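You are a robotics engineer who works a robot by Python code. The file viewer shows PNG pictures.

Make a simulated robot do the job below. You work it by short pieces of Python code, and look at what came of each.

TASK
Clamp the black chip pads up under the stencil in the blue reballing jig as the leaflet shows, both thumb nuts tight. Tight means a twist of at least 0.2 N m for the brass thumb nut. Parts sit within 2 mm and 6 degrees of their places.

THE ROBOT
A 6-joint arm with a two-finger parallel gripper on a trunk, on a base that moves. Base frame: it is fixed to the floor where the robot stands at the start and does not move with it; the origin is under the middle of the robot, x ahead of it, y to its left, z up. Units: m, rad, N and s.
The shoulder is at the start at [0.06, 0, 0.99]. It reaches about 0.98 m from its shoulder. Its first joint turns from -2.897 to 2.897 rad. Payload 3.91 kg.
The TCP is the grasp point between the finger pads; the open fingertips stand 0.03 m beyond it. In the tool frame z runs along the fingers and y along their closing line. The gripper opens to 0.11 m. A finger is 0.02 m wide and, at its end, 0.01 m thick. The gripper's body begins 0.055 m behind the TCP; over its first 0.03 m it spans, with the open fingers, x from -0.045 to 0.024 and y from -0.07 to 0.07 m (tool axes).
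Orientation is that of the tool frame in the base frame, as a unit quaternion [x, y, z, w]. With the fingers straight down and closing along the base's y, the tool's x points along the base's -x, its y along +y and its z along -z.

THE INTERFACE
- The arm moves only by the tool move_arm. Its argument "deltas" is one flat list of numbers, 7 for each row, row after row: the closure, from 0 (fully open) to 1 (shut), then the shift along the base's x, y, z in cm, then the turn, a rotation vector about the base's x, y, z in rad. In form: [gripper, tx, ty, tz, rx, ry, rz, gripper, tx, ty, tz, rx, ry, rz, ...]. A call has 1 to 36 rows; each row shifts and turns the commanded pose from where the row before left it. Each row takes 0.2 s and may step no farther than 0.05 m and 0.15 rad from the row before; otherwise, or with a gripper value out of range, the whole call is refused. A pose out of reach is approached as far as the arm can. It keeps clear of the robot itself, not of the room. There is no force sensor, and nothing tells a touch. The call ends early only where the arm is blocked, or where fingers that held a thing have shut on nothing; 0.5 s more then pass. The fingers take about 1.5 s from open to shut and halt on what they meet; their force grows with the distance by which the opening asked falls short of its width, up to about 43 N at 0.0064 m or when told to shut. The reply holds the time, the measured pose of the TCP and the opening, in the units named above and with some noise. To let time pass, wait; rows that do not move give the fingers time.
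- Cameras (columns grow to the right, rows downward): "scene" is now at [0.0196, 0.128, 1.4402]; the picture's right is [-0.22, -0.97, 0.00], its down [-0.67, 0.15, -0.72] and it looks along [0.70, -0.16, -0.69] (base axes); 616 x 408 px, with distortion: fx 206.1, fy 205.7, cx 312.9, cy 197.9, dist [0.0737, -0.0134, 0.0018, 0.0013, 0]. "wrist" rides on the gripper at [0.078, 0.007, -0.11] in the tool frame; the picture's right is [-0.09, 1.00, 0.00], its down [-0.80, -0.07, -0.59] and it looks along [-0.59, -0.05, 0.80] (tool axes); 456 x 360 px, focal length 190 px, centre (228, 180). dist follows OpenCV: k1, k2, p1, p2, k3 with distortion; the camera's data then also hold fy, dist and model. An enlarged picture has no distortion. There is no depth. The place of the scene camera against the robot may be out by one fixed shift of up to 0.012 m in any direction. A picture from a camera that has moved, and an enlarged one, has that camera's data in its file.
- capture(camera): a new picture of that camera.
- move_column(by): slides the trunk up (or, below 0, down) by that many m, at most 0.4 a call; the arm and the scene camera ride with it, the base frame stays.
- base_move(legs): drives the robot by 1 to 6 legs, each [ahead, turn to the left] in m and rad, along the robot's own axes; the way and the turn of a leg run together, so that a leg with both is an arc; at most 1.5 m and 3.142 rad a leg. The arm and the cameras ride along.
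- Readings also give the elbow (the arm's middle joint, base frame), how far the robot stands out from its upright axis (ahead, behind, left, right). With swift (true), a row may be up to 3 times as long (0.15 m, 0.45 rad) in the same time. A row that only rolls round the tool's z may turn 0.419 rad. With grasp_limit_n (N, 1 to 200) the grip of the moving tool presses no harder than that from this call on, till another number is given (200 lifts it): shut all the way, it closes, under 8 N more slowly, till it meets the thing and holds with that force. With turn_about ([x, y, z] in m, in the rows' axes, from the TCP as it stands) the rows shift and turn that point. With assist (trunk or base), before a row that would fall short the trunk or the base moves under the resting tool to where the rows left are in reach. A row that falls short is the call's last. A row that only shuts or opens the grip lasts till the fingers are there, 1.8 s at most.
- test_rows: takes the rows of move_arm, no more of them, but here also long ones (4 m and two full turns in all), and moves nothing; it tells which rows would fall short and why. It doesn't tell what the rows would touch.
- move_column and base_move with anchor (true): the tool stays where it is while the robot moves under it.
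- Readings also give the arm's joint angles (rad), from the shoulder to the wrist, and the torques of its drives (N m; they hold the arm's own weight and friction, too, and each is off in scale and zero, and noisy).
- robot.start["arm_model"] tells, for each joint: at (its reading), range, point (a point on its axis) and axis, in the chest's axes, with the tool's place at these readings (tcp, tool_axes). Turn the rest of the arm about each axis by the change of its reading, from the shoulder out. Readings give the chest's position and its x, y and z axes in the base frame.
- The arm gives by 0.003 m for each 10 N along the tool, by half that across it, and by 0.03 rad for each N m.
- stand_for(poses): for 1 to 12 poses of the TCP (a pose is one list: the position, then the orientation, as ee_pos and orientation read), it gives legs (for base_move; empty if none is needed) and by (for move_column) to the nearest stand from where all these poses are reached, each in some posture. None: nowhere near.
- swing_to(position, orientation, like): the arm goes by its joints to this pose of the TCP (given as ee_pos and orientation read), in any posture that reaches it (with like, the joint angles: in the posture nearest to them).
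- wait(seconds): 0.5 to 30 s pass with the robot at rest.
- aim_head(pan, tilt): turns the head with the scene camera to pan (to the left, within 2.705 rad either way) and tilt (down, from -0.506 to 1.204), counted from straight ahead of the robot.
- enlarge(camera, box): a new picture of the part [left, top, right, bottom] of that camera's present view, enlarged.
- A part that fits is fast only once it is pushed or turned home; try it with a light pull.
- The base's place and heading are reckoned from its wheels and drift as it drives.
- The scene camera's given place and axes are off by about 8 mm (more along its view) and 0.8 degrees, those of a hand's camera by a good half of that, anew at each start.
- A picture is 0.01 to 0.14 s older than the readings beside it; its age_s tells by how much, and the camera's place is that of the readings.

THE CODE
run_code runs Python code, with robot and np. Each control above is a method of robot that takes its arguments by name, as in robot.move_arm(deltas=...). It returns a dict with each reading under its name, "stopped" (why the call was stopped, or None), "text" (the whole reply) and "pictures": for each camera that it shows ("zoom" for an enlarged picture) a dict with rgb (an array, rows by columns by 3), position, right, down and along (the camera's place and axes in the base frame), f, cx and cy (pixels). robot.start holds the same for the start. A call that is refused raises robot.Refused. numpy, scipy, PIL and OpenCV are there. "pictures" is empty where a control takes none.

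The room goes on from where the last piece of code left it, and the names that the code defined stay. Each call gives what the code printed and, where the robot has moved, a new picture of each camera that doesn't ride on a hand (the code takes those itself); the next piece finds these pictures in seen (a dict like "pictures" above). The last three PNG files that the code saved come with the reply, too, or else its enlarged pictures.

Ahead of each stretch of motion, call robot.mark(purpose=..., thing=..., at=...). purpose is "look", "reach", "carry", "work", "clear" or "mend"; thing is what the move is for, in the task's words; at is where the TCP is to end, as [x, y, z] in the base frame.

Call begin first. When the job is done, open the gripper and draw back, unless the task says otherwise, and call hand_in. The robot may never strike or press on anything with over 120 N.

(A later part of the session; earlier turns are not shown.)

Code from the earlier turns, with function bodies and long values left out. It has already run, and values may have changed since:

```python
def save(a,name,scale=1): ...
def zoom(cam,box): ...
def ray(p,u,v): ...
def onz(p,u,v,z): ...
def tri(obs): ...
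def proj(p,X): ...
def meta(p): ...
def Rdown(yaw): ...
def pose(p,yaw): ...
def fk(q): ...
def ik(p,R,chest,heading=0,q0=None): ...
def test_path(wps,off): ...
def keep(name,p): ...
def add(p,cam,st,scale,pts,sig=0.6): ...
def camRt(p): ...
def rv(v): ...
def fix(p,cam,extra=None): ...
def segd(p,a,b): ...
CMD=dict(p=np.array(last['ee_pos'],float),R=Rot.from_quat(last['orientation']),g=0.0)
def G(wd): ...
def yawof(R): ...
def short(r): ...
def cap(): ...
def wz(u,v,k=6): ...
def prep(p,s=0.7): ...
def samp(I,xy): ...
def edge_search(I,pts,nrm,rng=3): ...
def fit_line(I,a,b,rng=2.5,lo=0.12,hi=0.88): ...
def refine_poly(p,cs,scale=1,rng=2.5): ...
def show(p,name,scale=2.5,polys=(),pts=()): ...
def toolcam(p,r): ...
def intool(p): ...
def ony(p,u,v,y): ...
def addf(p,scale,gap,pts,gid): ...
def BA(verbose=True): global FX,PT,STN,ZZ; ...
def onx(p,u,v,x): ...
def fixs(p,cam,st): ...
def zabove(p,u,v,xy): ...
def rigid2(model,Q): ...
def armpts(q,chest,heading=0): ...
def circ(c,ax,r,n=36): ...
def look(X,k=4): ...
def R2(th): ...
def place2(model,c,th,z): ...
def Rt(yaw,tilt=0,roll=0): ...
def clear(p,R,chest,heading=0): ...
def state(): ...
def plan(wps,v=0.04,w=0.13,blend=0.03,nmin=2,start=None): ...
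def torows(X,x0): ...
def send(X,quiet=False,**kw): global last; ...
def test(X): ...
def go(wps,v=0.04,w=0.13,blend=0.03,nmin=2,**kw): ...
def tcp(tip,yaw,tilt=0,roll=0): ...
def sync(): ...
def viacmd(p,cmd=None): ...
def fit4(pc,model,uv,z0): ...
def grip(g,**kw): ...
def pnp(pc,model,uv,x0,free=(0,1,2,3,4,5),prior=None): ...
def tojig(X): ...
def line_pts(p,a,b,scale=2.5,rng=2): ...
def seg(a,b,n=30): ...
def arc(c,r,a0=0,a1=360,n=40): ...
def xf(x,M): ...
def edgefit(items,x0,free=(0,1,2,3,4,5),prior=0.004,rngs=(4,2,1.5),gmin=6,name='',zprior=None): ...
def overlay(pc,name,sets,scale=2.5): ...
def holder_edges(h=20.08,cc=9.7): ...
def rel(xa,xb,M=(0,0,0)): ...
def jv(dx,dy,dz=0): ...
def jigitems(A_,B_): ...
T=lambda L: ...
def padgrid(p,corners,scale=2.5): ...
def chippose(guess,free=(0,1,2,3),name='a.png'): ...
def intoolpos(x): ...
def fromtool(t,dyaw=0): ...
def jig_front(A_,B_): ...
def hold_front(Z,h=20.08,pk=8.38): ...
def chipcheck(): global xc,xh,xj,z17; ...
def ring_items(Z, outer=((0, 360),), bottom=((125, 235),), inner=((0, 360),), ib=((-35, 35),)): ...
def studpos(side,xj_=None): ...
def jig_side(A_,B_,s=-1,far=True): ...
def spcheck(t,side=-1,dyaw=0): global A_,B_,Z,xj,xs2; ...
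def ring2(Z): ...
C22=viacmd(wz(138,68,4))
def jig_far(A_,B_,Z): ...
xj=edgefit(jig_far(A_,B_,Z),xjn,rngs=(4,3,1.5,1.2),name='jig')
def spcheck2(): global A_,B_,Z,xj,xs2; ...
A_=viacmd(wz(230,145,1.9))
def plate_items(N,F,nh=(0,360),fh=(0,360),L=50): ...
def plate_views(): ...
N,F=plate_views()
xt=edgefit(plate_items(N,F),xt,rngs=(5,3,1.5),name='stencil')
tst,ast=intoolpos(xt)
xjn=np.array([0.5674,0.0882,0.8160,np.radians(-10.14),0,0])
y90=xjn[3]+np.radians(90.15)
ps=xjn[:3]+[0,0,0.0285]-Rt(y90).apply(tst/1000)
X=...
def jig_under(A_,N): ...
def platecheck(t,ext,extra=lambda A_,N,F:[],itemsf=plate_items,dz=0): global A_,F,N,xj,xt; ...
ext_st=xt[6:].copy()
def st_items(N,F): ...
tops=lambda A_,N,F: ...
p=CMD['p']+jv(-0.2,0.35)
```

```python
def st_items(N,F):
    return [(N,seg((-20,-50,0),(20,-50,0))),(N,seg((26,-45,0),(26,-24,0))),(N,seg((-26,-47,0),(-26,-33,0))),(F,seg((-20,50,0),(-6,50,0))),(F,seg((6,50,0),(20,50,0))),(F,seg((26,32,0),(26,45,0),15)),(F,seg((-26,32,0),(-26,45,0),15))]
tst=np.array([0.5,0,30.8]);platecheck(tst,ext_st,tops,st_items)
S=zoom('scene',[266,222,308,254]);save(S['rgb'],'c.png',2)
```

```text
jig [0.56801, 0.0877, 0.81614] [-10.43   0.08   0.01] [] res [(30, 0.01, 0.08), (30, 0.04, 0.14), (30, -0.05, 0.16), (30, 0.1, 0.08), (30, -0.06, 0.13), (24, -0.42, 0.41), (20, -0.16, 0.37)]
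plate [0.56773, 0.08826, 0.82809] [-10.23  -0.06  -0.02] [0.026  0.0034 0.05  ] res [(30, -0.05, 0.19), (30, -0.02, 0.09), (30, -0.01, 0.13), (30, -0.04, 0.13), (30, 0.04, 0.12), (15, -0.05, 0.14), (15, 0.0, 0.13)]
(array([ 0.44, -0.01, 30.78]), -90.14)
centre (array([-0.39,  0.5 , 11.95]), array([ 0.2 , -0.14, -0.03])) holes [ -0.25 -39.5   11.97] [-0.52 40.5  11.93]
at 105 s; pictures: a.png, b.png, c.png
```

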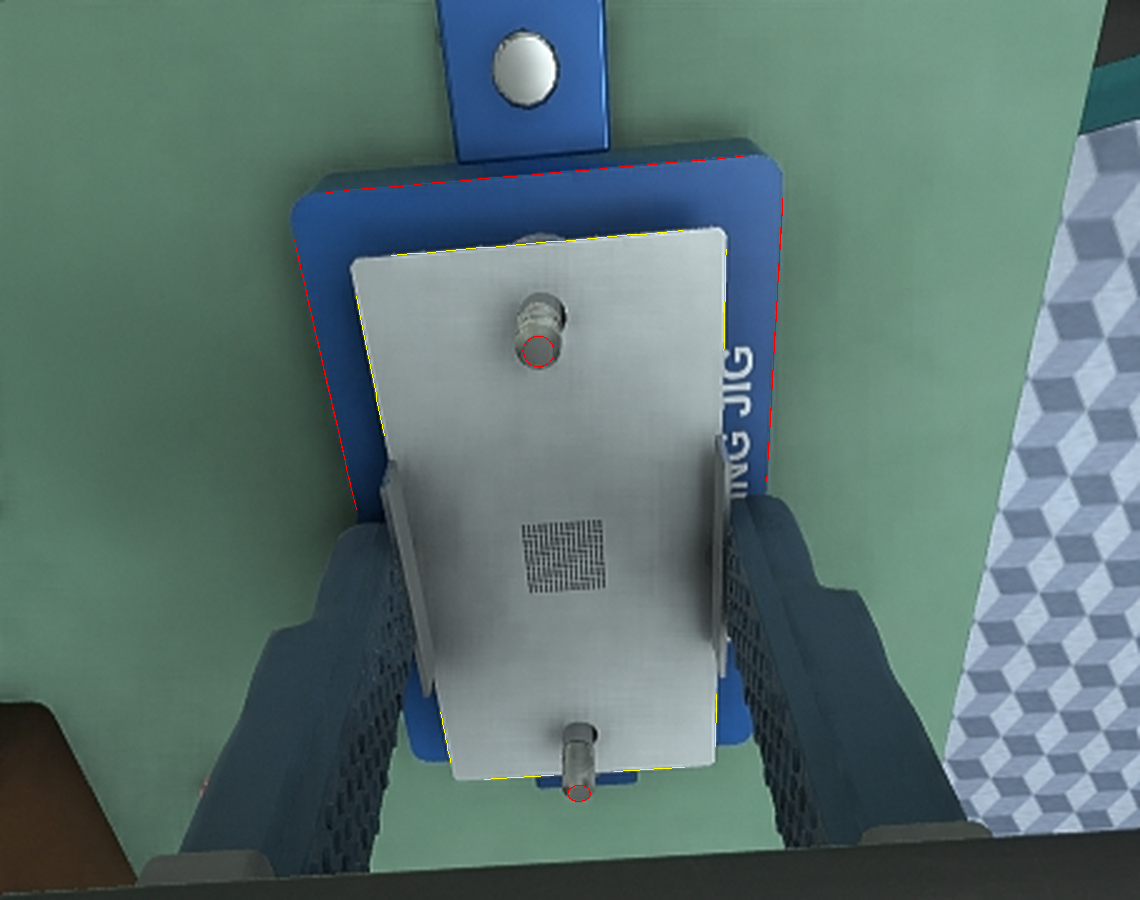

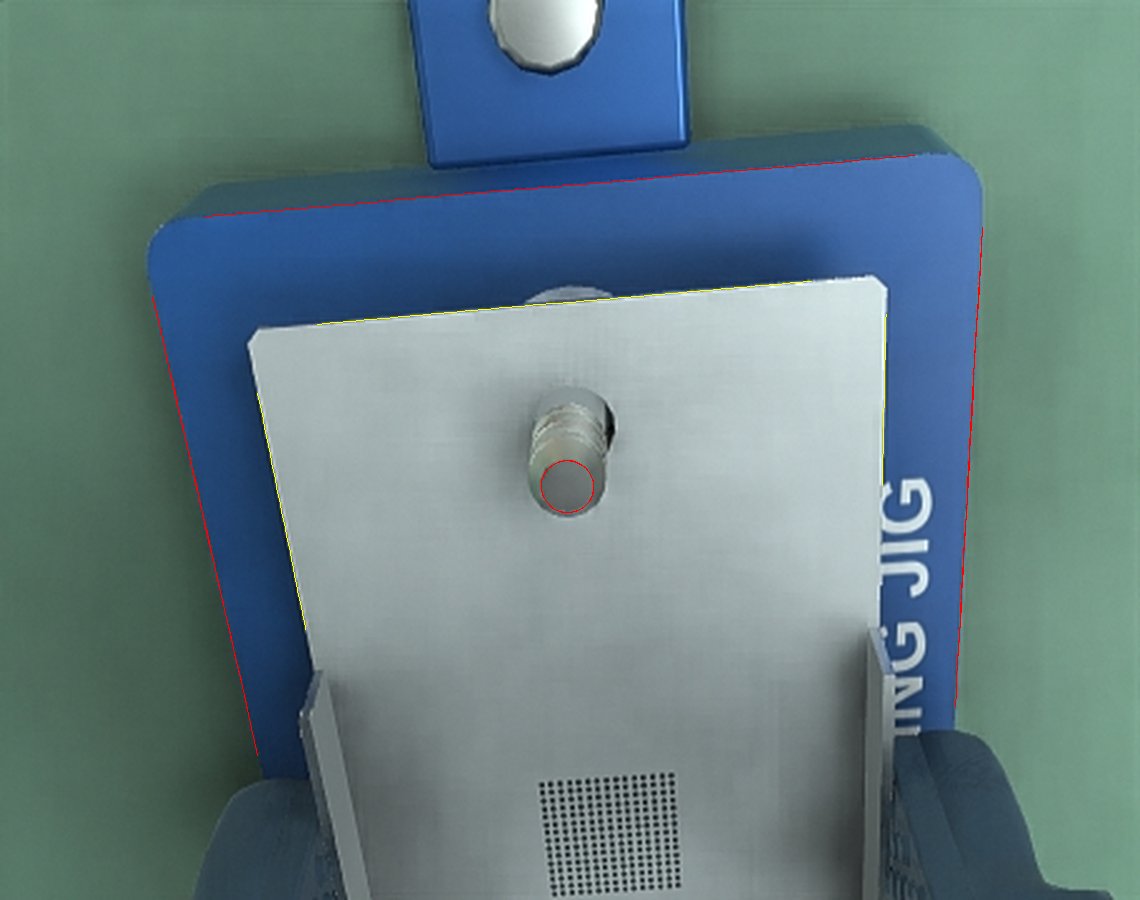

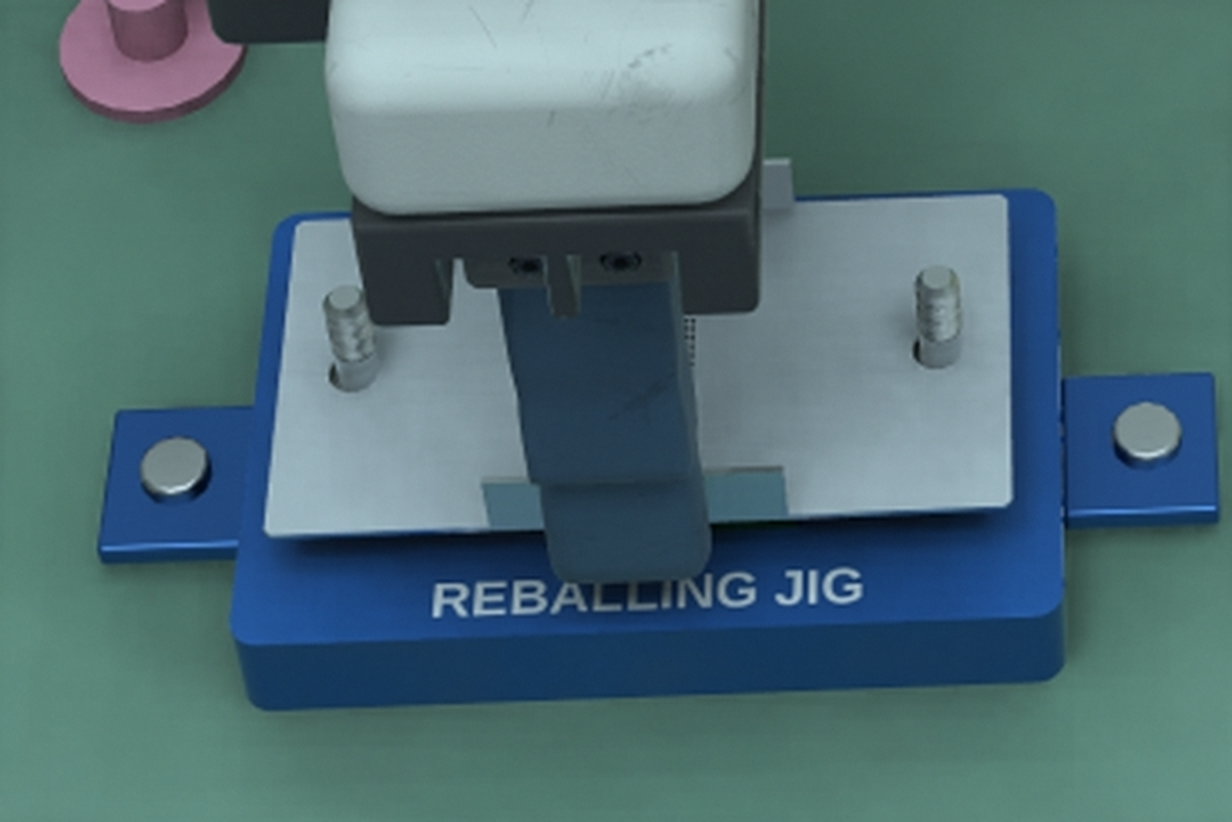

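```python
r=go([(CMD['p']+jv(0.1,-0.17,-3.5),)],v=0.002)
platecheck(tst,ext_st,tops,st_items)
```

```text
t=106.1 stop=None pos=[0.5665, 0.0889, 0.8548] cmd=[0.5679 0.0885 0.8554] ypr=[80.18 -0.1  -0.24] cmdyaw=79.91 gap=0.0512 q=[-0.276, 0.349, 0.0, 2.229, -0.005, 0.559, -1.11] tau=[0.32, -15.53, 0.03, -5.94, 0.0, 0.03, 0.03] chest=[0.1206, -0.0241, 0.9896]
jig [0.56759, 0.08759, 0.81551] [-10.45   0.04  -0.01] [] res [(30, -0.0, 0.09), (30, 0.02, 0.11), (30, -0.05, 0.15), (30, 0.06, 0.09), (30, -0.04, 0.15), (21, -0.34, 0.45), (21, -0.08, 0.3)]
plate [0.56779, 0.08807, 0.8246] [-10.23  -0.05   0.04] [0.026  0.0034 0.05  ] res [(30, -0.05, 0.14), (30, -0.0, 0.08), (30, -0.02, 0.13), (30, -0.05, 0.12), (30, 0.03, 0.12), (15, -0.02, 0.15), (15, -0.05, 0.13)]
(array([ 0.45, -0.01, 30.77]), -90.14)
centre (array([0.11, 0.51, 9.1 ]), array([ 0.22, -0.09,  0.04])) holes [  0.26 -39.49   9.07] [-0.04 40.51  9.13]
at 106 s; pictures: scene, a.png, b.png, c.png
```

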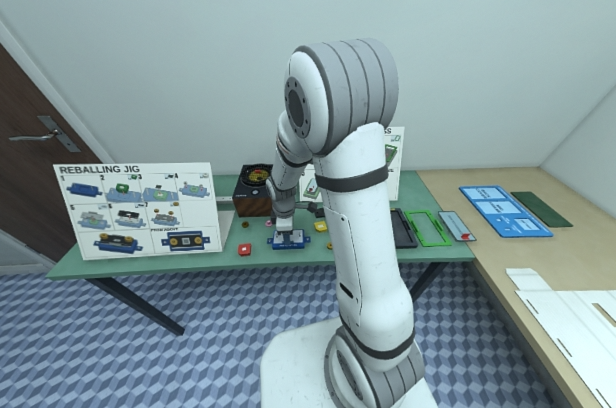

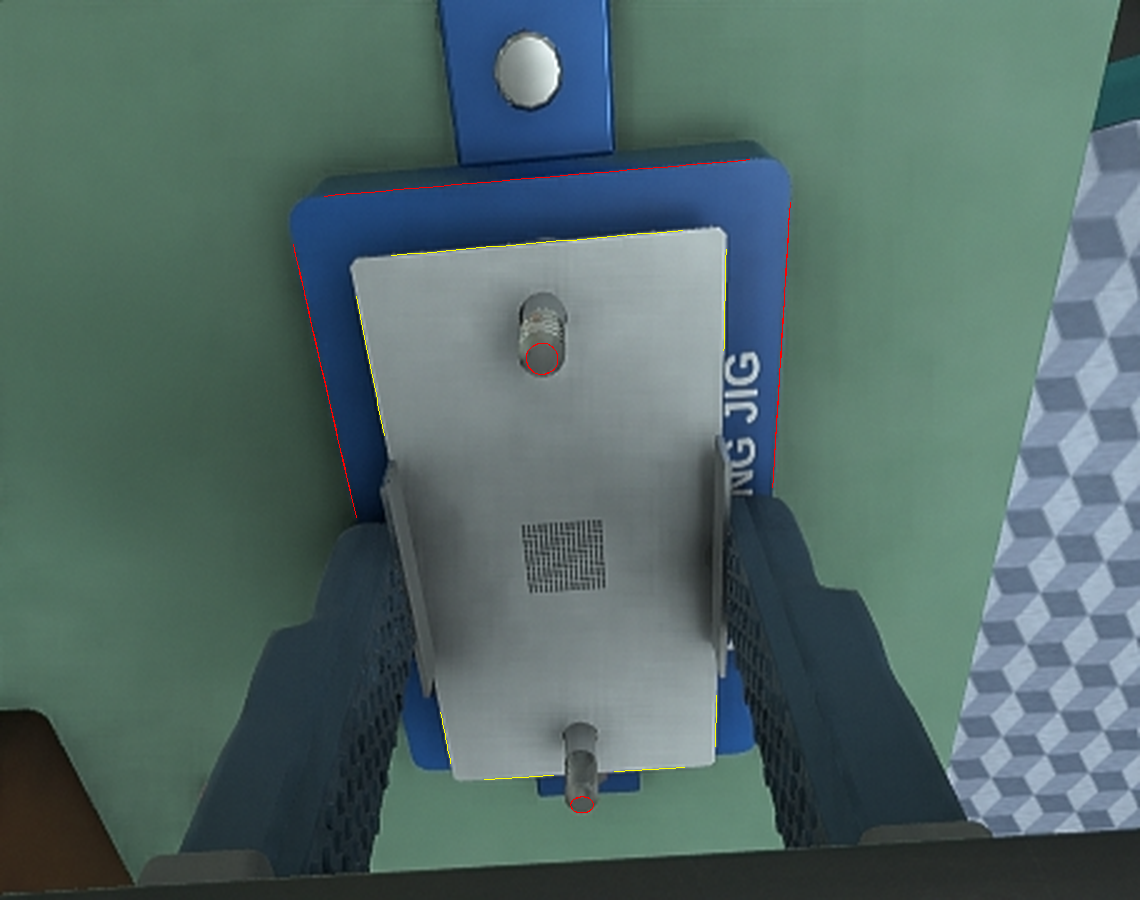

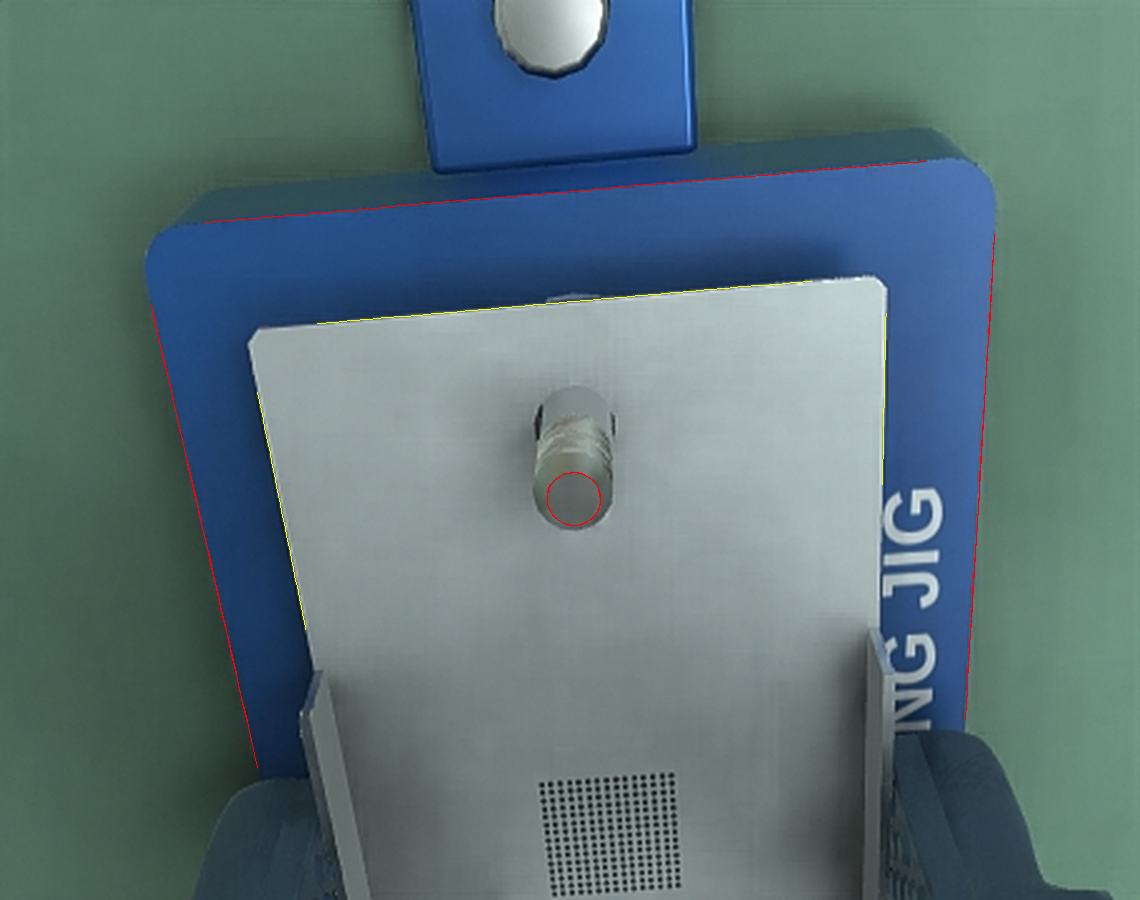

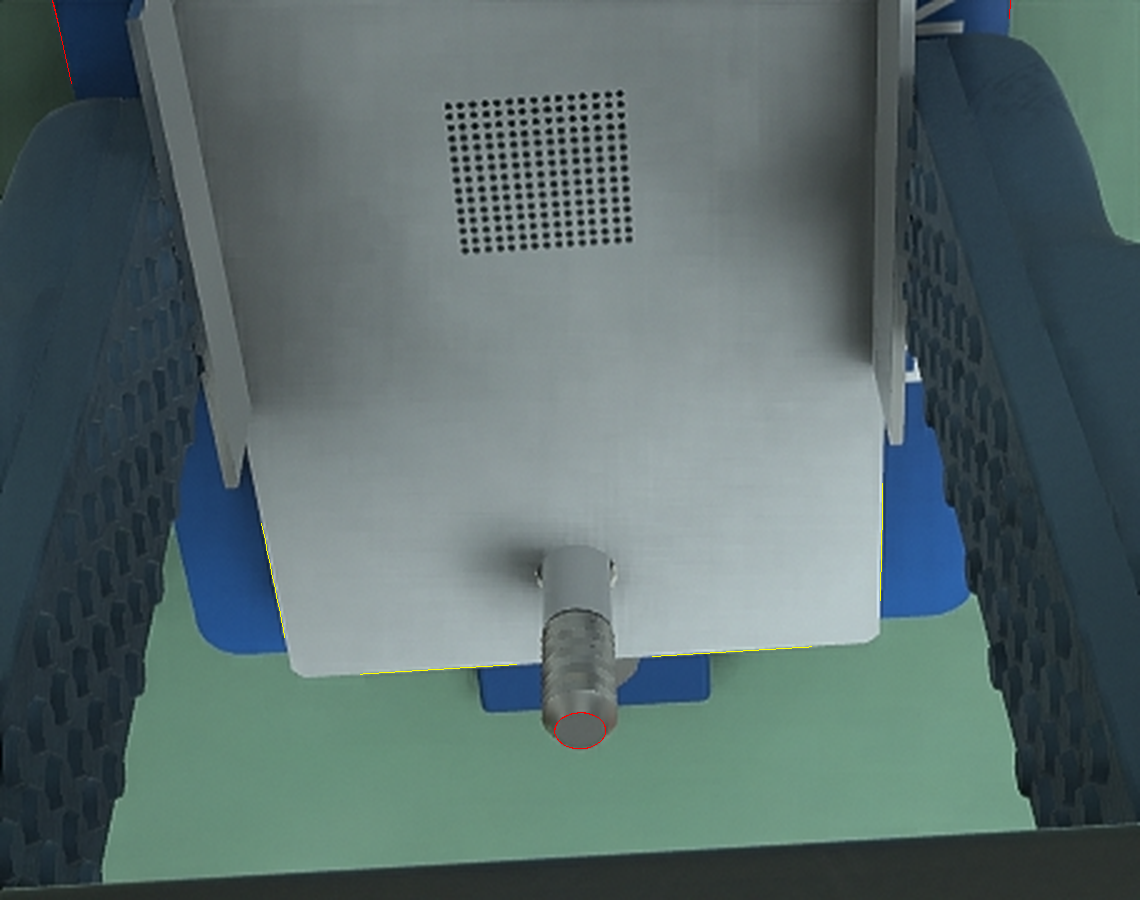

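```python
robot.mark(purpose='clear',thing='stencil',at=[0.568,0.088,0.9])
r=grip(G(0.060))
platecheck(tst,ext_st,tops,st_items)
Q2=np.array([onz(C22,u/2.5,v/2.5,0.807) for u,v in [(899,669),(216,353)]]);d=Q2[0]-Q2[1];ccl=Q2.mean(0);ycl=np.arctan2(-d[0],d[1]);print(ccl,np.degrees(ycl),np.linalg.norm(d))
print((np.array([onz(C22,u/2.5,v/2.5,0.807) for u,v in [(553,325),(540,663),(120,300),(975,700),(898,222),(300,750)]])-ccl)[:,:2]@R2(ycl))
robot.mark(purpose='reach',thing='black clamp plate',at=[float(ccl[0]),float(ccl[1]),0.833])
X=plan([(CMD['p']+[0,0,0.045],),([*(ccl[:2]+[-0.003,0.01]),0.90],ycl+np.pi/2),([*ccl[:2],0.87],),([*ccl[:2],0.848],)],v=0.032,blend=0.02);print(test(X));r=send(X)
A_=viacmd(wz(230,145,1.9));save(A_['rgb'],'a.png',2.5);N,F=plate_views();save(N['rgb'],'b.png',2.5);save(F['rgb'],'c.png',2.5)
```

```text
t=106.8 stop=None pos=[0.5668, 0.0878, 0.8546] cmd=[0.5679 0.0885 0.8554] ypr=[80.18 -0.1  -0.24] cmdyaw=79.91 gap=0.0602 q=[-0.274, 0.351, 0.0, 2.231, -0.003, 0.555, -1.114] tau=[-0.14, -15.74, 0.01, -6.36, -0.19, 0.1, 0.1] chest=[0.1207, -0.024, 0.9895]
jig [0.56772, 0.08854, 0.81682] [-10.41   0.1   -0.02] [] res [(30, 0.03, 0.12), (29, -0.01, 0.13), (30, -0.07, 0.15), (30, 0.05, 0.07), (30, 0.01, 0.1), (22, -0.44, 0.39), (20, -0.04, 0.33)]
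plate [0.56785, 0.08854, 0.82596] [-10.18   0.01   0.12] [0.026  0.0034 0.05  ] res [(30, 0.01, 0.24), (30, 0.0, 0.09), (30, -0.01, 0.13), (30, 0.02, 0.02), (30, 0.02, 0.03), (15, 0.12, 0.09), (15, -0.13, 0.13)]
(array([-0.03,  0.02, 29.41]), -90.09)
centre (array([0.11, 0.02, 9.15]), array([ 0.24, -0.08,  0.14])) holes [  0.28 -39.98   9.05] [-0.05 40.02  9.24]
[ 0.6714 -0.0818  0.807 ] 0.54322137904948 0.08000143835892629
[[-0.0217 -0.0063]
 [ 0.0217 -0.0019]
 [-0.001  -0.0496]
 [-0.0006  0.0502]
 [-0.051   0.0257]
 [ 0.0502 -0.0288]]
every row is in reach
t=109.5 stop=None pos=[0.6698, -0.0805, 0.8476] cmd=[ 0.6714 -0.0818  0.848 ] ypr=[90.65  0.16  0.16] cmdyaw=90.54 gap=0.0602 q=[0.124, 0.524, 0.0, 1.943, -0.003, 0.675, -1.695] tau=[0.31, -20.12, 0.16, -6.75, -0.04, 0.12, 0.09] chest=[0.1208, -0.024, 0.9896]
at 109 s; pictures: scene, a.png, b.png, c.png
```

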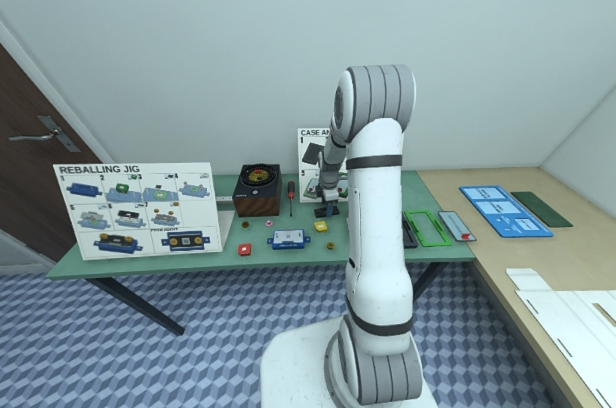

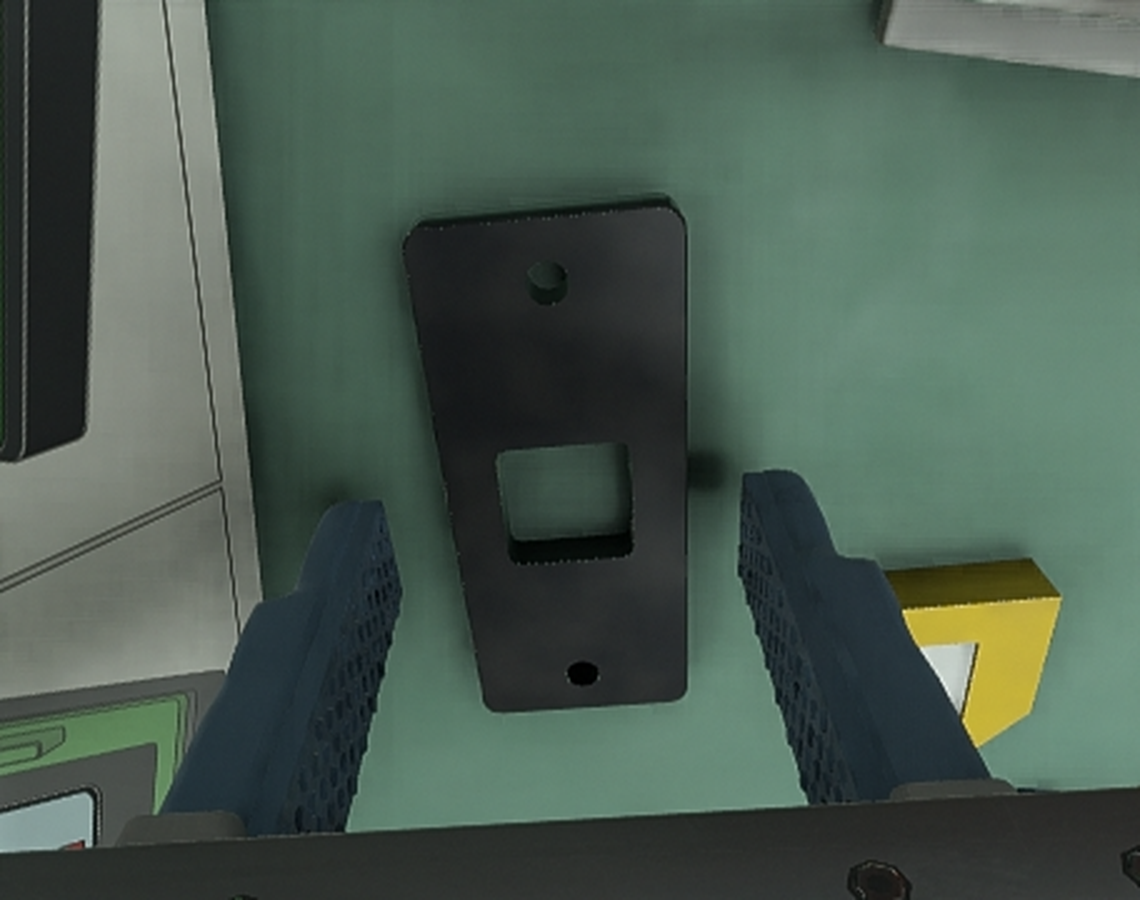

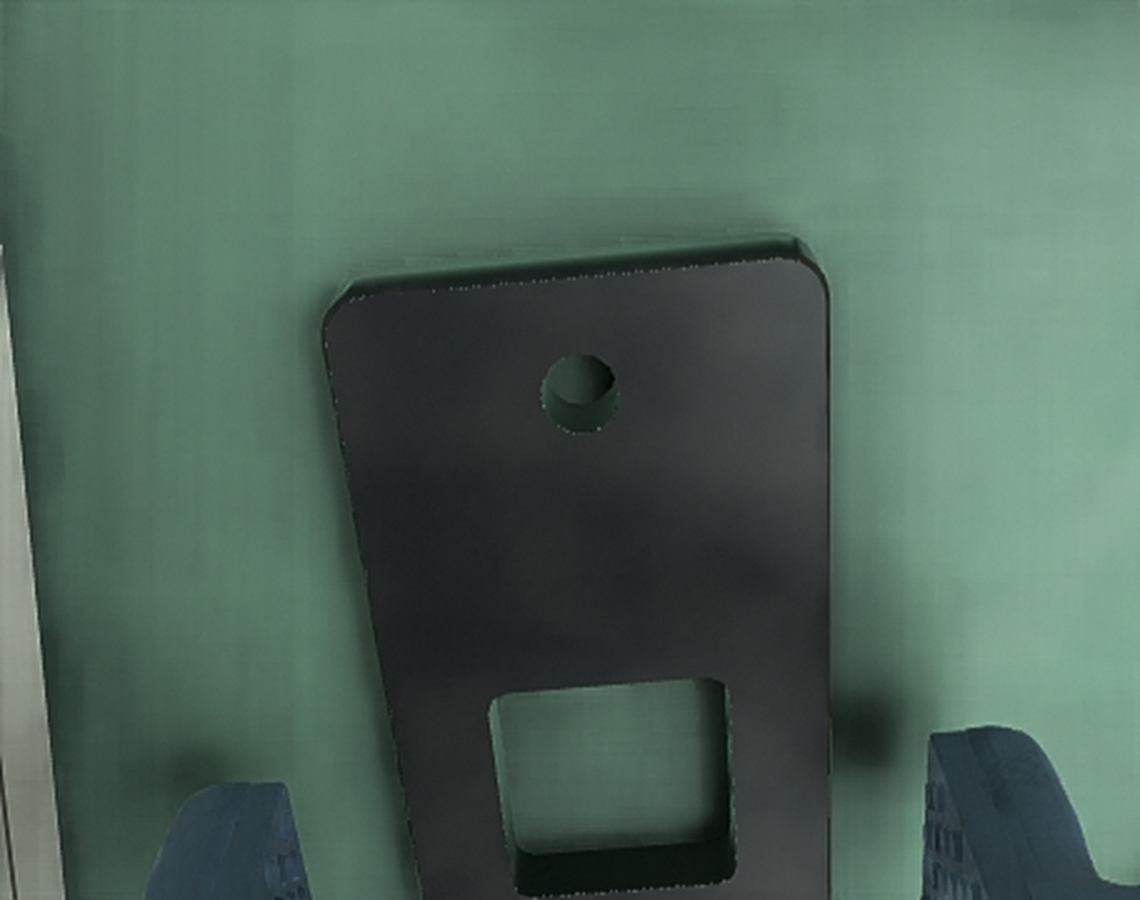

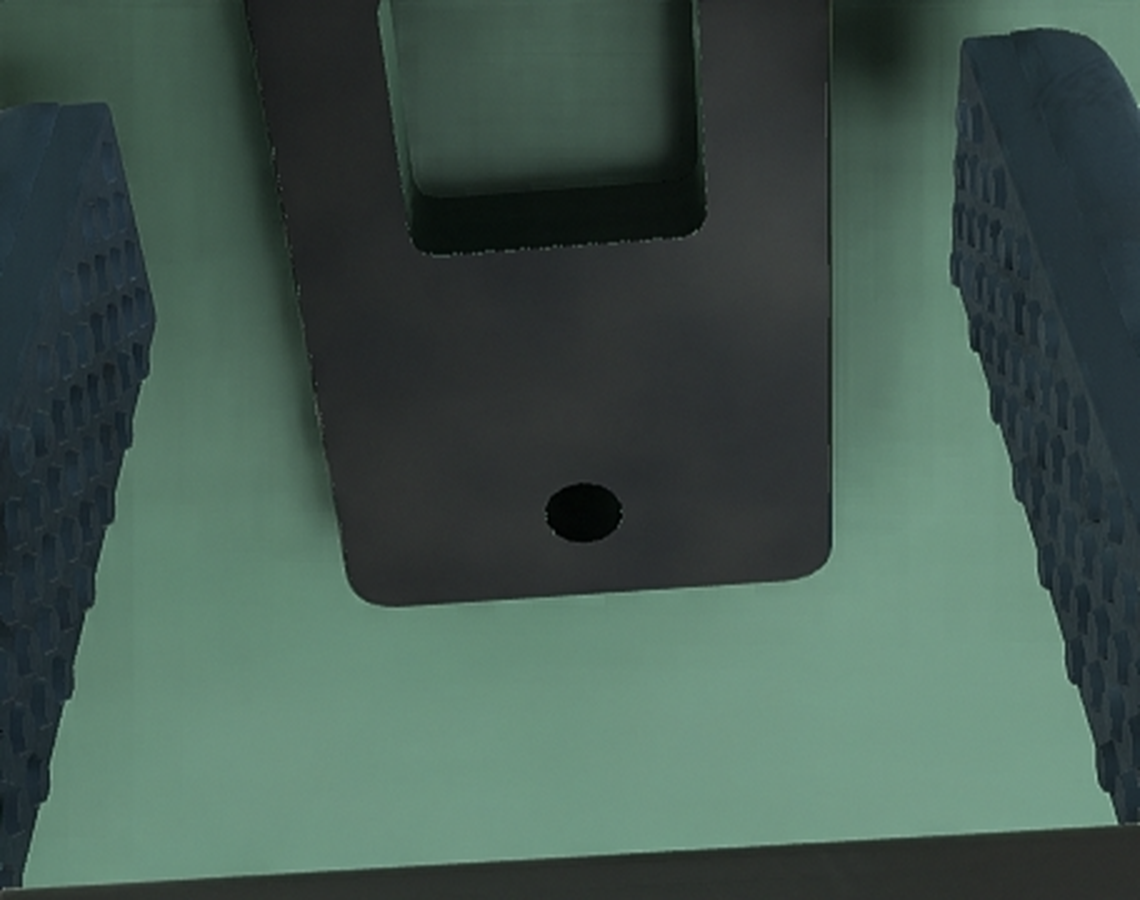

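```python
def cl_items(N,F):
    return [(N,lambda x:seg((x[6]*1000,-44,0),(x[6]*1000,-5,0))),(N,lambda x:seg((-x[6]*1000,-44,0),(-x[6]*1000,-5,0))),(N,lambda x:arc((0,-40,0),x[7]*1000)),(N,lambda x:seg((-8,-x[9]*1000,0),(8,-x[9]*1000,0))),
            (F,lambda x:seg((-16,x[8]*1000,0),(16,x[8]*1000,0))),(F,lambda x:seg((x[6]*1000,10,0),(x[6]*1000,44,0))),(F,lambda x:seg((-x[6]*1000,10,0),(-x[6]*1000,44,0))),(F,lambda x:arc((0,40,0),x[7]*1000)),(F,lambda x:seg((-8,x[9]*1000,0),(8,x[9]*1000,0)))]
xt=edgefit(cl_items(N,F),[*ccl,ycl,0,0,0.0218,0.0034,0.05,0.0115],free=range(10),rngs=(6,3,1.5),gmin=4,name='clamp');print(xt[6:]*1000,intoolpos(xt))
overlay(N,'a.png',[(xt,[m for _,m in cl_items(N,F)])]);print('thick',zabove(F,560/2.5,188/2.5,xf(xt,np.array([0,xt[9],0])))[2]-xt[2])
ext_cl=xt[6:].copy()
assert abs(xt[2]-0.807)<0.002
p=xf(xt,np.array([0,0.033,0]));p[2]=xt[2]+0.0255;print(p)
robot.mark(purpose='reach',thing='black clamp plate',at=[float(a) for a in p])
r=go([(p+[0,-0.001,0.013],xt[3]+np.radians(90.15),G(0.054)),(p,None,G(0.052))],v=0.013,blend=0.006)
w_=cap();save(w_['rgb'],'b.png',2.5)
def plate_views(): return viacmd(wz(220,66,3.0)),viacmd(wz(228,145,3.8))
N,F=plate_views();overlay(F,'c.png',[(xt,[m for _,m in cl_items(N,F)])])
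```

```text
clamp [0.67073, -0.08292, 0.80968] [0.69 0.02 0.07] [0.0219 0.0034 0.0496 0.0119] res [(30, -0.05, 0.4), (30, 0.06, 0.33), (38, 0.04, 0.55), (30, -0.05, 0.11), (30, 0.01, 0.11), (30, 0.1, 0.46), (30, 0.07, 0.11), (40, -0.01, 0.27), (30, 0.01, 0.29)]
[21.8508  3.3529 49.6316 11.9354] (array([ 1.1 ,  0.66, 38.32]), -89.86)
thick -0.008967807400440897
Traceback (most recent call last):
  File "code80", line 8, in <module>
    assert abs(xt[2]-0.807)<0.002
           ^^^^^^^^^^^^^^^^^^^^^^
AssertionError
at 109 s; pictures: a.png
```

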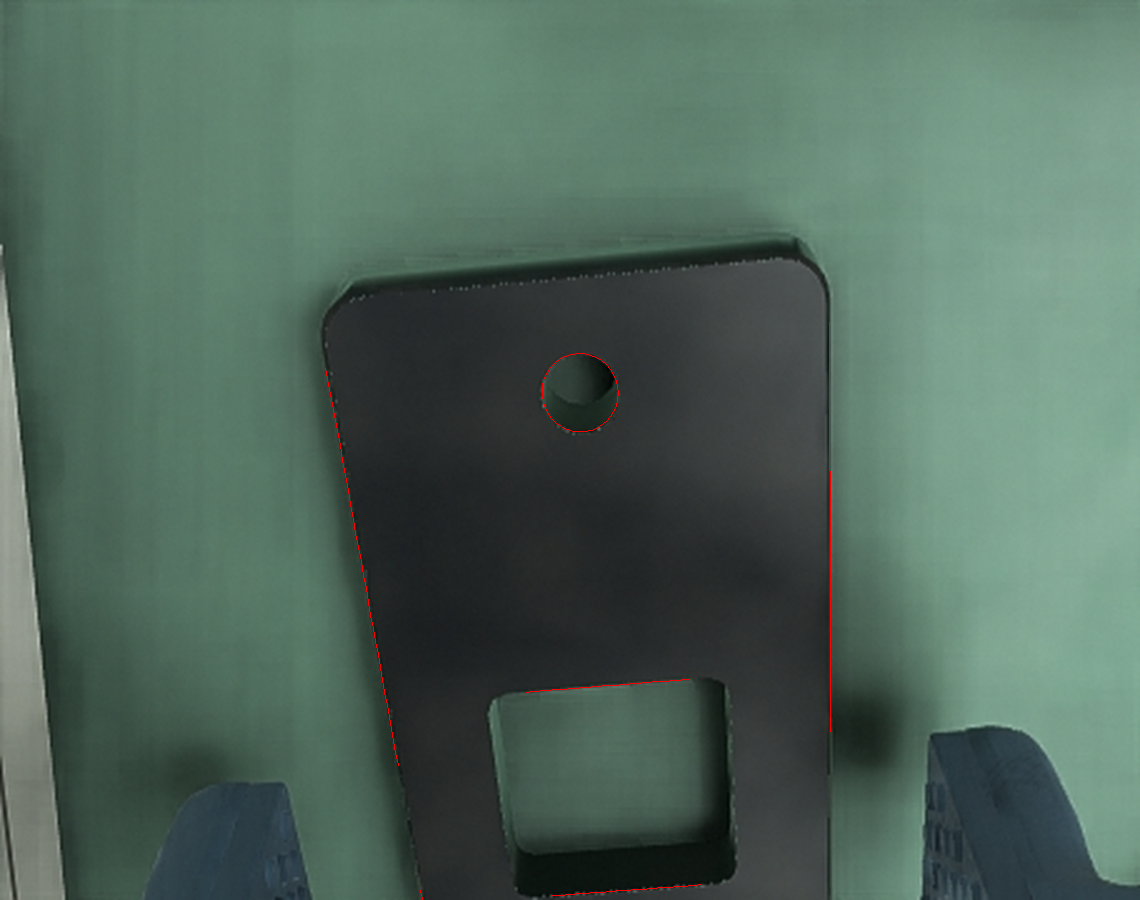

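```python
ext_cl=np.array([0.02197,0.0034,0.0498,0.012])
xt=edgefit(cl_items(N,F),np.r_[xt[:6],ext_cl],gmin=4,name='clamp')
p=xf(xt,np.array([0,0.033,0]));p[2]=xt[2]+0.025;print(p)
robot.mark(purpose='reach',thing='black clamp plate',at=[float(a) for a in p])
r=go([(p+[0,-0.001,0.013],xt[3]+np.radians(90.1),G(0.054)),(p,None,G(0.052))],v=0.013,blend=0.006)
w_=cap();save(w_['rgb'],'a.png',2.5)
def plate_views(): return viacmd(wz(220,66,3.0)),viacmd(wz(228,145,3.8))
N,F=plate_views();xt=edgefit(cl_items(N,F),xt,gmin=4,rngs=(6,3,1.5),name='clamp');print(intoolpos(xt))
overlay(N,'b.png',[(xt,[m for _,m in cl_items(N,F)])]);overlay(F,'c.png',[(xt,[m for _,m in cl_items(N,F)])])
```

```text
clamp [0.67075, -0.08257, 0.80899] [0.7  0.05 0.25] [0.022  0.0034 0.0498 0.012 ] res [(30, -0.0, 0.39), (30, 0.04, 0.34), (38, 0.08, 0.58), (30, 0.16, 0.11), (30, -0.14, 0.12), (30, 0.25, 0.45), (30, -0.07, 0.13), (40, 0.21, 0.46), (30, 0.01, 0.29)]
[ 0.6704 -0.0496  0.834 ]
t=111.0 stop=None pos=[0.6702, -0.049, 0.8326] cmd=[ 0.6704 -0.0496  0.834 ] ypr=[90.65  0.32  0.16] cmdyaw=90.80 gap=0.0524 q=[0.059, 0.545, 0.0, 1.96, -0.005, 0.641, -1.63] tau=[0.01, -19.95, 0.05, -6.54, -0.04, -0.03, 0.07] chest=[0.1207, -0.0241, 0.9896]
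clamp [0.67089, -0.08193, 0.80893] [0.73 0.06 0.21] [0.022  0.0034 0.0498 0.012 ] res [(30, -0.09, 0.5), (30, 0.11, 0.14), (34, -0.01, 0.56), (30, -0.05, 0.15), (30, -0.11, 0.16), (30, 0.36, 0.63), (30, -0.16, 0.68), (40, 0.19, 0.32), (13, 0.46, 0.43)]
(array([32.36, -0.09, 25.06]), -90.06)
at 111 s; pictures: scene, a.png, b.png, c.png
```

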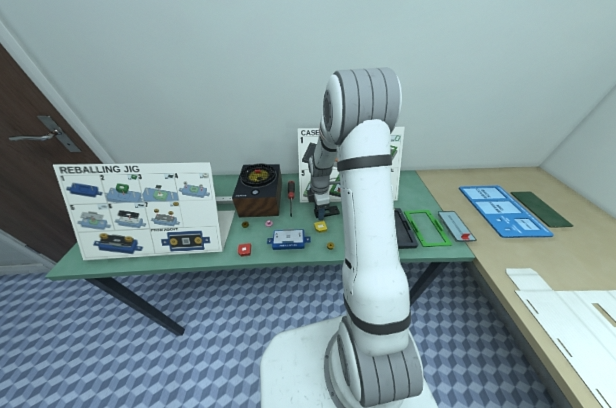

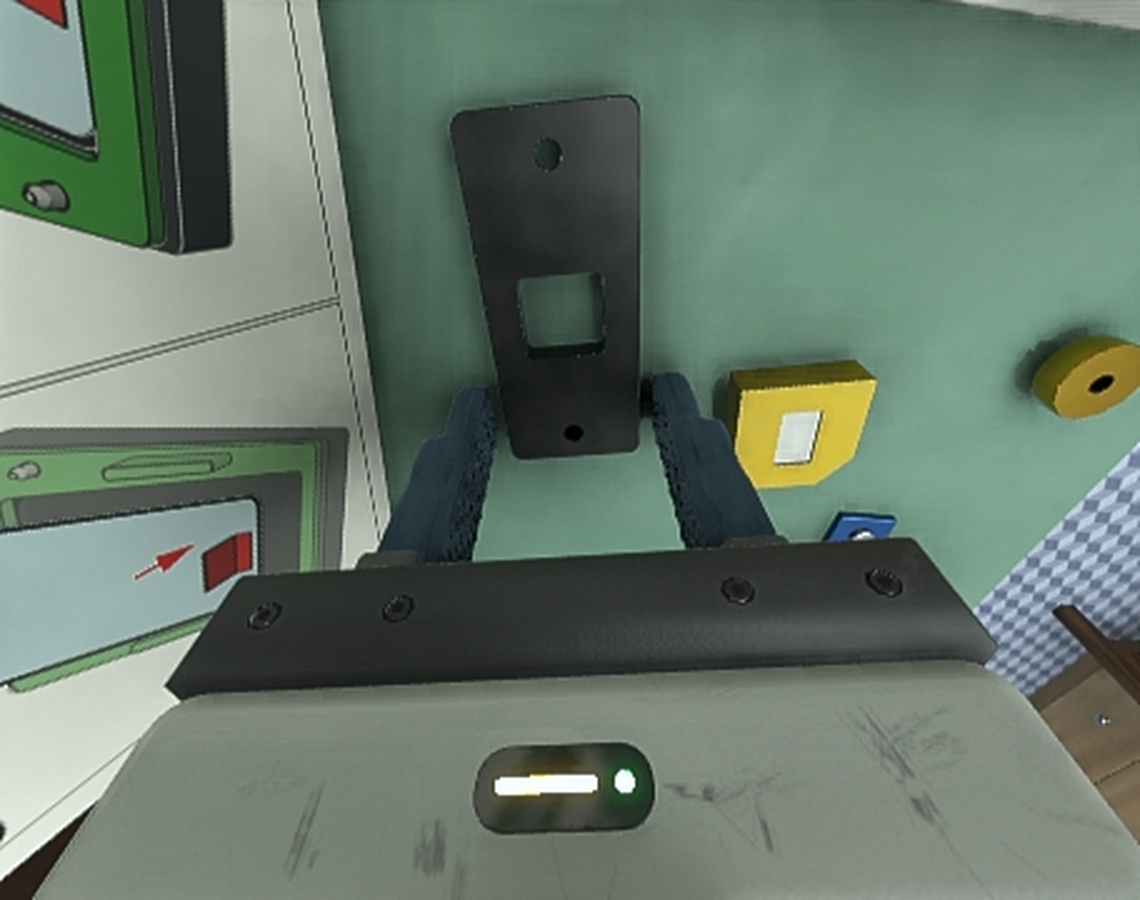

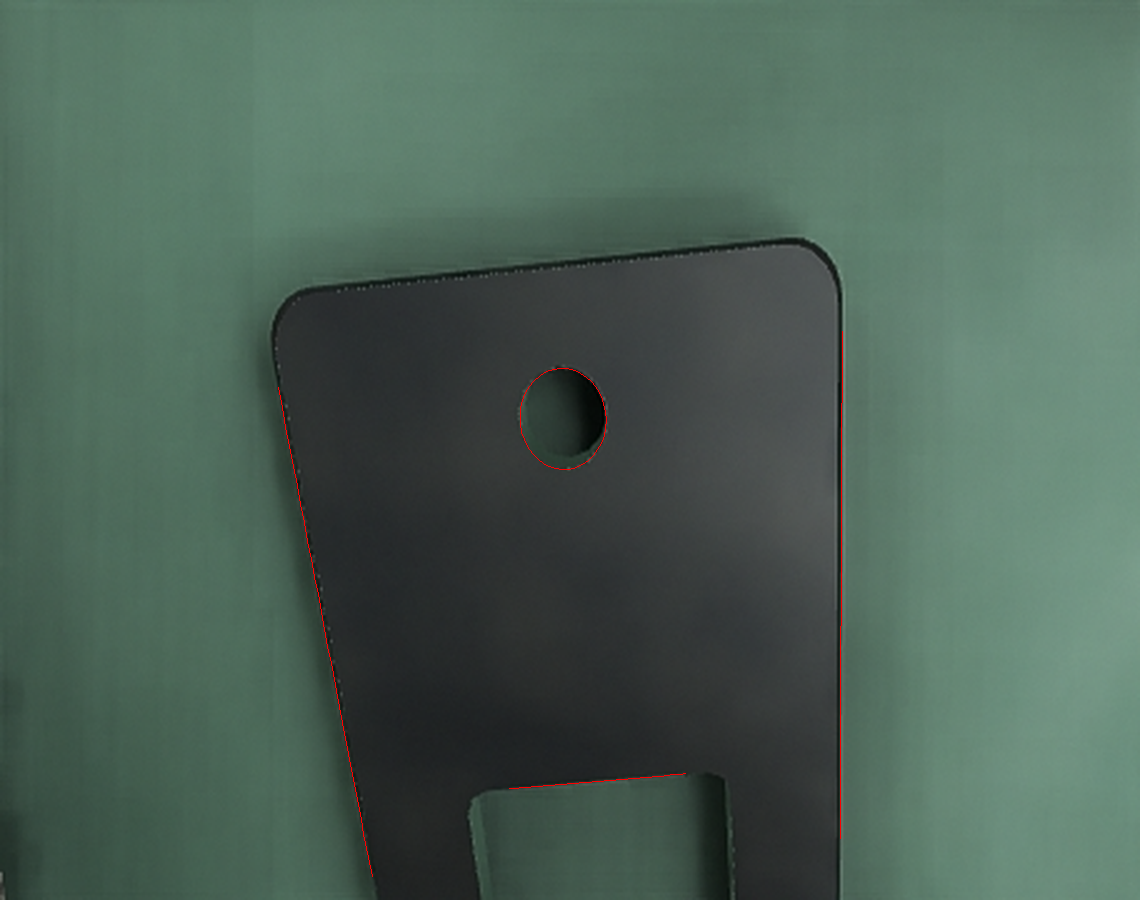

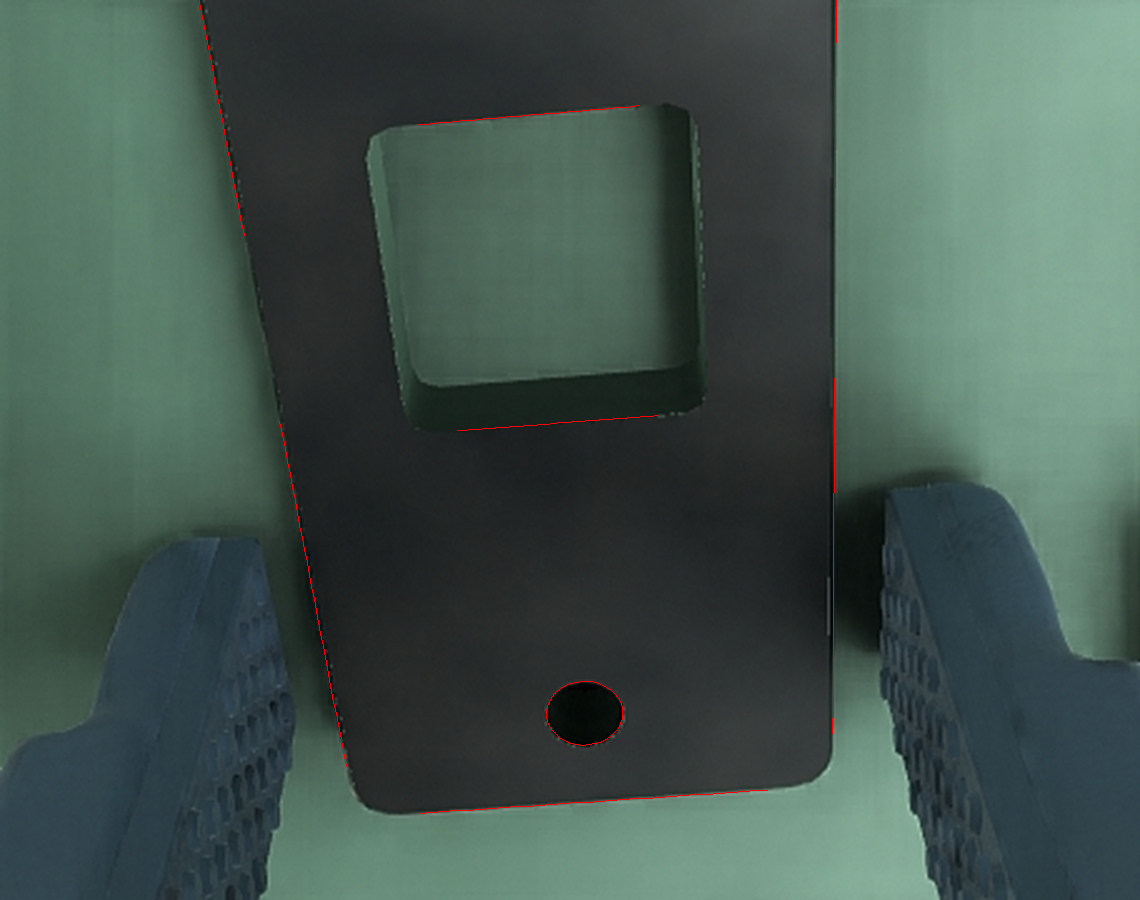

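```python
r=grip(1.0,grasp_limit_n=200)
assert 0.040<r['finger_gap']<0.045
N,F=plate_views();xt=edgefit(cl_items(N,F),xt,gmin=4,rngs=(4,1.5),name='clamp');tcl,acl=intoolpos(xt);print(tcl,acl)
xjn=np.array([0.5677,0.0882,0.8162,np.radians(-10.35),0,0]);y90=xjn[3]-np.radians(acl)
ps=xjn[:3]+[0,0,0.037]-Rt(y90).apply(tcl/1000)
robot.mark(purpose='carry',thing='black clamp plate',at=[float(a) for a in ps-[0,0,0.019]])
X=plan([(CMD['p']+[0,0,0.055],),(ps+[0.015,-0.025,0.03],y90),(ps+[0,0,0.017],),(ps+[0,0,0.003],)],v=0.03,blend=0.02);print(test(X));r=send(X)
def clampcheck(t,z0=None):
    global xj,xt,A_,N,F
    A_=viacmd(wz(226,100,1.8));N,F=plate_views()
    it=[(A_,seg((36,-50,0),(36,25,0))),(A_,seg((-36,-50,0),(-36,25,0))),(N,seg((-31,-56,0),(31,-56,0))),(N,seg((36,-50,0),(36,-10,0))),(N,seg((-36,-50,0),(-36,-10,0))),(F,seg((36,-15,0),(36,22,0))),(F,seg((-36,-15,0),(-36,22,0))),(N,arc((0,-40,28),2.0,n=24))]
    xj=edgefit(it,xjn,rngs=(4,3,1.5,1.2),name='jig',prior=0.003)
    ci=[(N,seg((21.97,-44,0),(21.97,-5,0))),(N,seg((-21.97,-44,0),(-21.97,-5,0))),(N,seg((-8,-12,0),(8,-12,0))),(F,seg((5,49.8,0),(16,49.8,0))),(F,seg((-5,49.8,0),(-16,49.8,0))),(F,seg((21.97,-15,0),(21.97,18,0))),(F,seg((-21.97,-15,0),(-21.97,18,0))),(F,seg((-8,-12,0),(8,-12,0))),(N,seg((-16,-50,-8.5),(16,-50,-8.5)))]
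    xt=edgefit(ci,fromtool(t,np.radians(acl)),rngs=(4,2,1.5),gmin=4,name='clamp',prior=0.02);print(intoolpos(xt))
    dz=-0.009;print('bottom centre',rel(xt,xj,(0,0,dz)),'holes',rel(xt,xj,(0,-0.04,dz))[0],rel(xt,xj,(0,0.04,dz))[0])
    sets=[(xj,[m for _,m in it]+[arc((0,40,28),2)]),(xt,[m for _,m in ci]+[arc((0,s*40,0),3.4) for s in (1,-1)])]
    overlay(N,'b.png',sets);overlay(F,'c.png',sets)
clampcheck(tcl)
```

```text
t=112.2 stop=None pos=[0.6707, -0.0489, 0.8322] cmd=[ 0.6704 -0.0496  0.834 ] ypr=[90.65  0.32  0.16] cmdyaw=90.80 gap=0.0433 q=[0.059, 0.546, 0.0, 1.958, -0.007, 0.641, -1.627] tau=[0.25, -19.72, 0.17, -6.7, -0.25, -0.09, 0.1] chest=[0.1207, -0.024, 0.9896]
clamp [0.67073, -0.08215, 0.80931] [0.66 0.07 0.22] [0.022  0.0034 0.0498 0.012 ] res [(30, 0.05, 0.41), (30, 0.07, 0.12), (34, -0.07, 0.55), (30, -0.01, 0.1), (30, -0.12, 0.17), (30, 0.31, 0.46), (30, -0.14, 0.61), (40, 0.2, 0.4), (13, 0.27, 0.34)]
[32.57  0.07 24.69] -90.13
every row is in reach
t=115.0 stop=None pos=[0.5738, 0.1201, 0.879] cmd=[0.5735 0.1202 0.8809] ypr=[80.02  0.13 -0.34] cmdyaw=79.78 gap=0.0433 q=[-0.344, 0.326, 0.0, 2.168, -0.007, 0.644, -1.037] tau=[0.17, -16.08, 0.1, -7.38, -0.11, 0.08, 0.07] chest=[0.1208, -0.024, 0.9896]
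jig [0.56714, 0.08833, 0.81693] [-10.34   0.11   0.05] [] res [(30, 0.01, 0.1), (30, 0.03, 0.15), (30, -0.03, 0.2), (30, 0.04, 0.09), (30, 0.03, 0.11), (28, 0.01, 0.12), (23, -0.0, 0.14), (19, 0.18, 0.35)]
clamp [0.56731, 0.08826, 0.85697] [-10.38  -0.29  -0.7 ] [] res [(30, -0.21, 0.54), (30, 0.67, 0.74), (30, -0.99, 0.64), (30, -0.03, 0.12), (30, 0.05, 0.13), (30, -0.34, 0.33), (30, 1.13, 1.27), (30, 0.34, 0.86), (30, 0.18, 0.09)]
(array([32.58,  0.47, 23.92]), -90.16)
bottom centre (array([ 0.16, -0.12, 31.04]), array([-0.04, -0.4 , -0.76])) holes [  0.13 -40.12  31.57] [ 0.19 39.87 30.51]
at 115 s; pictures: scene, b.png, c.png
```

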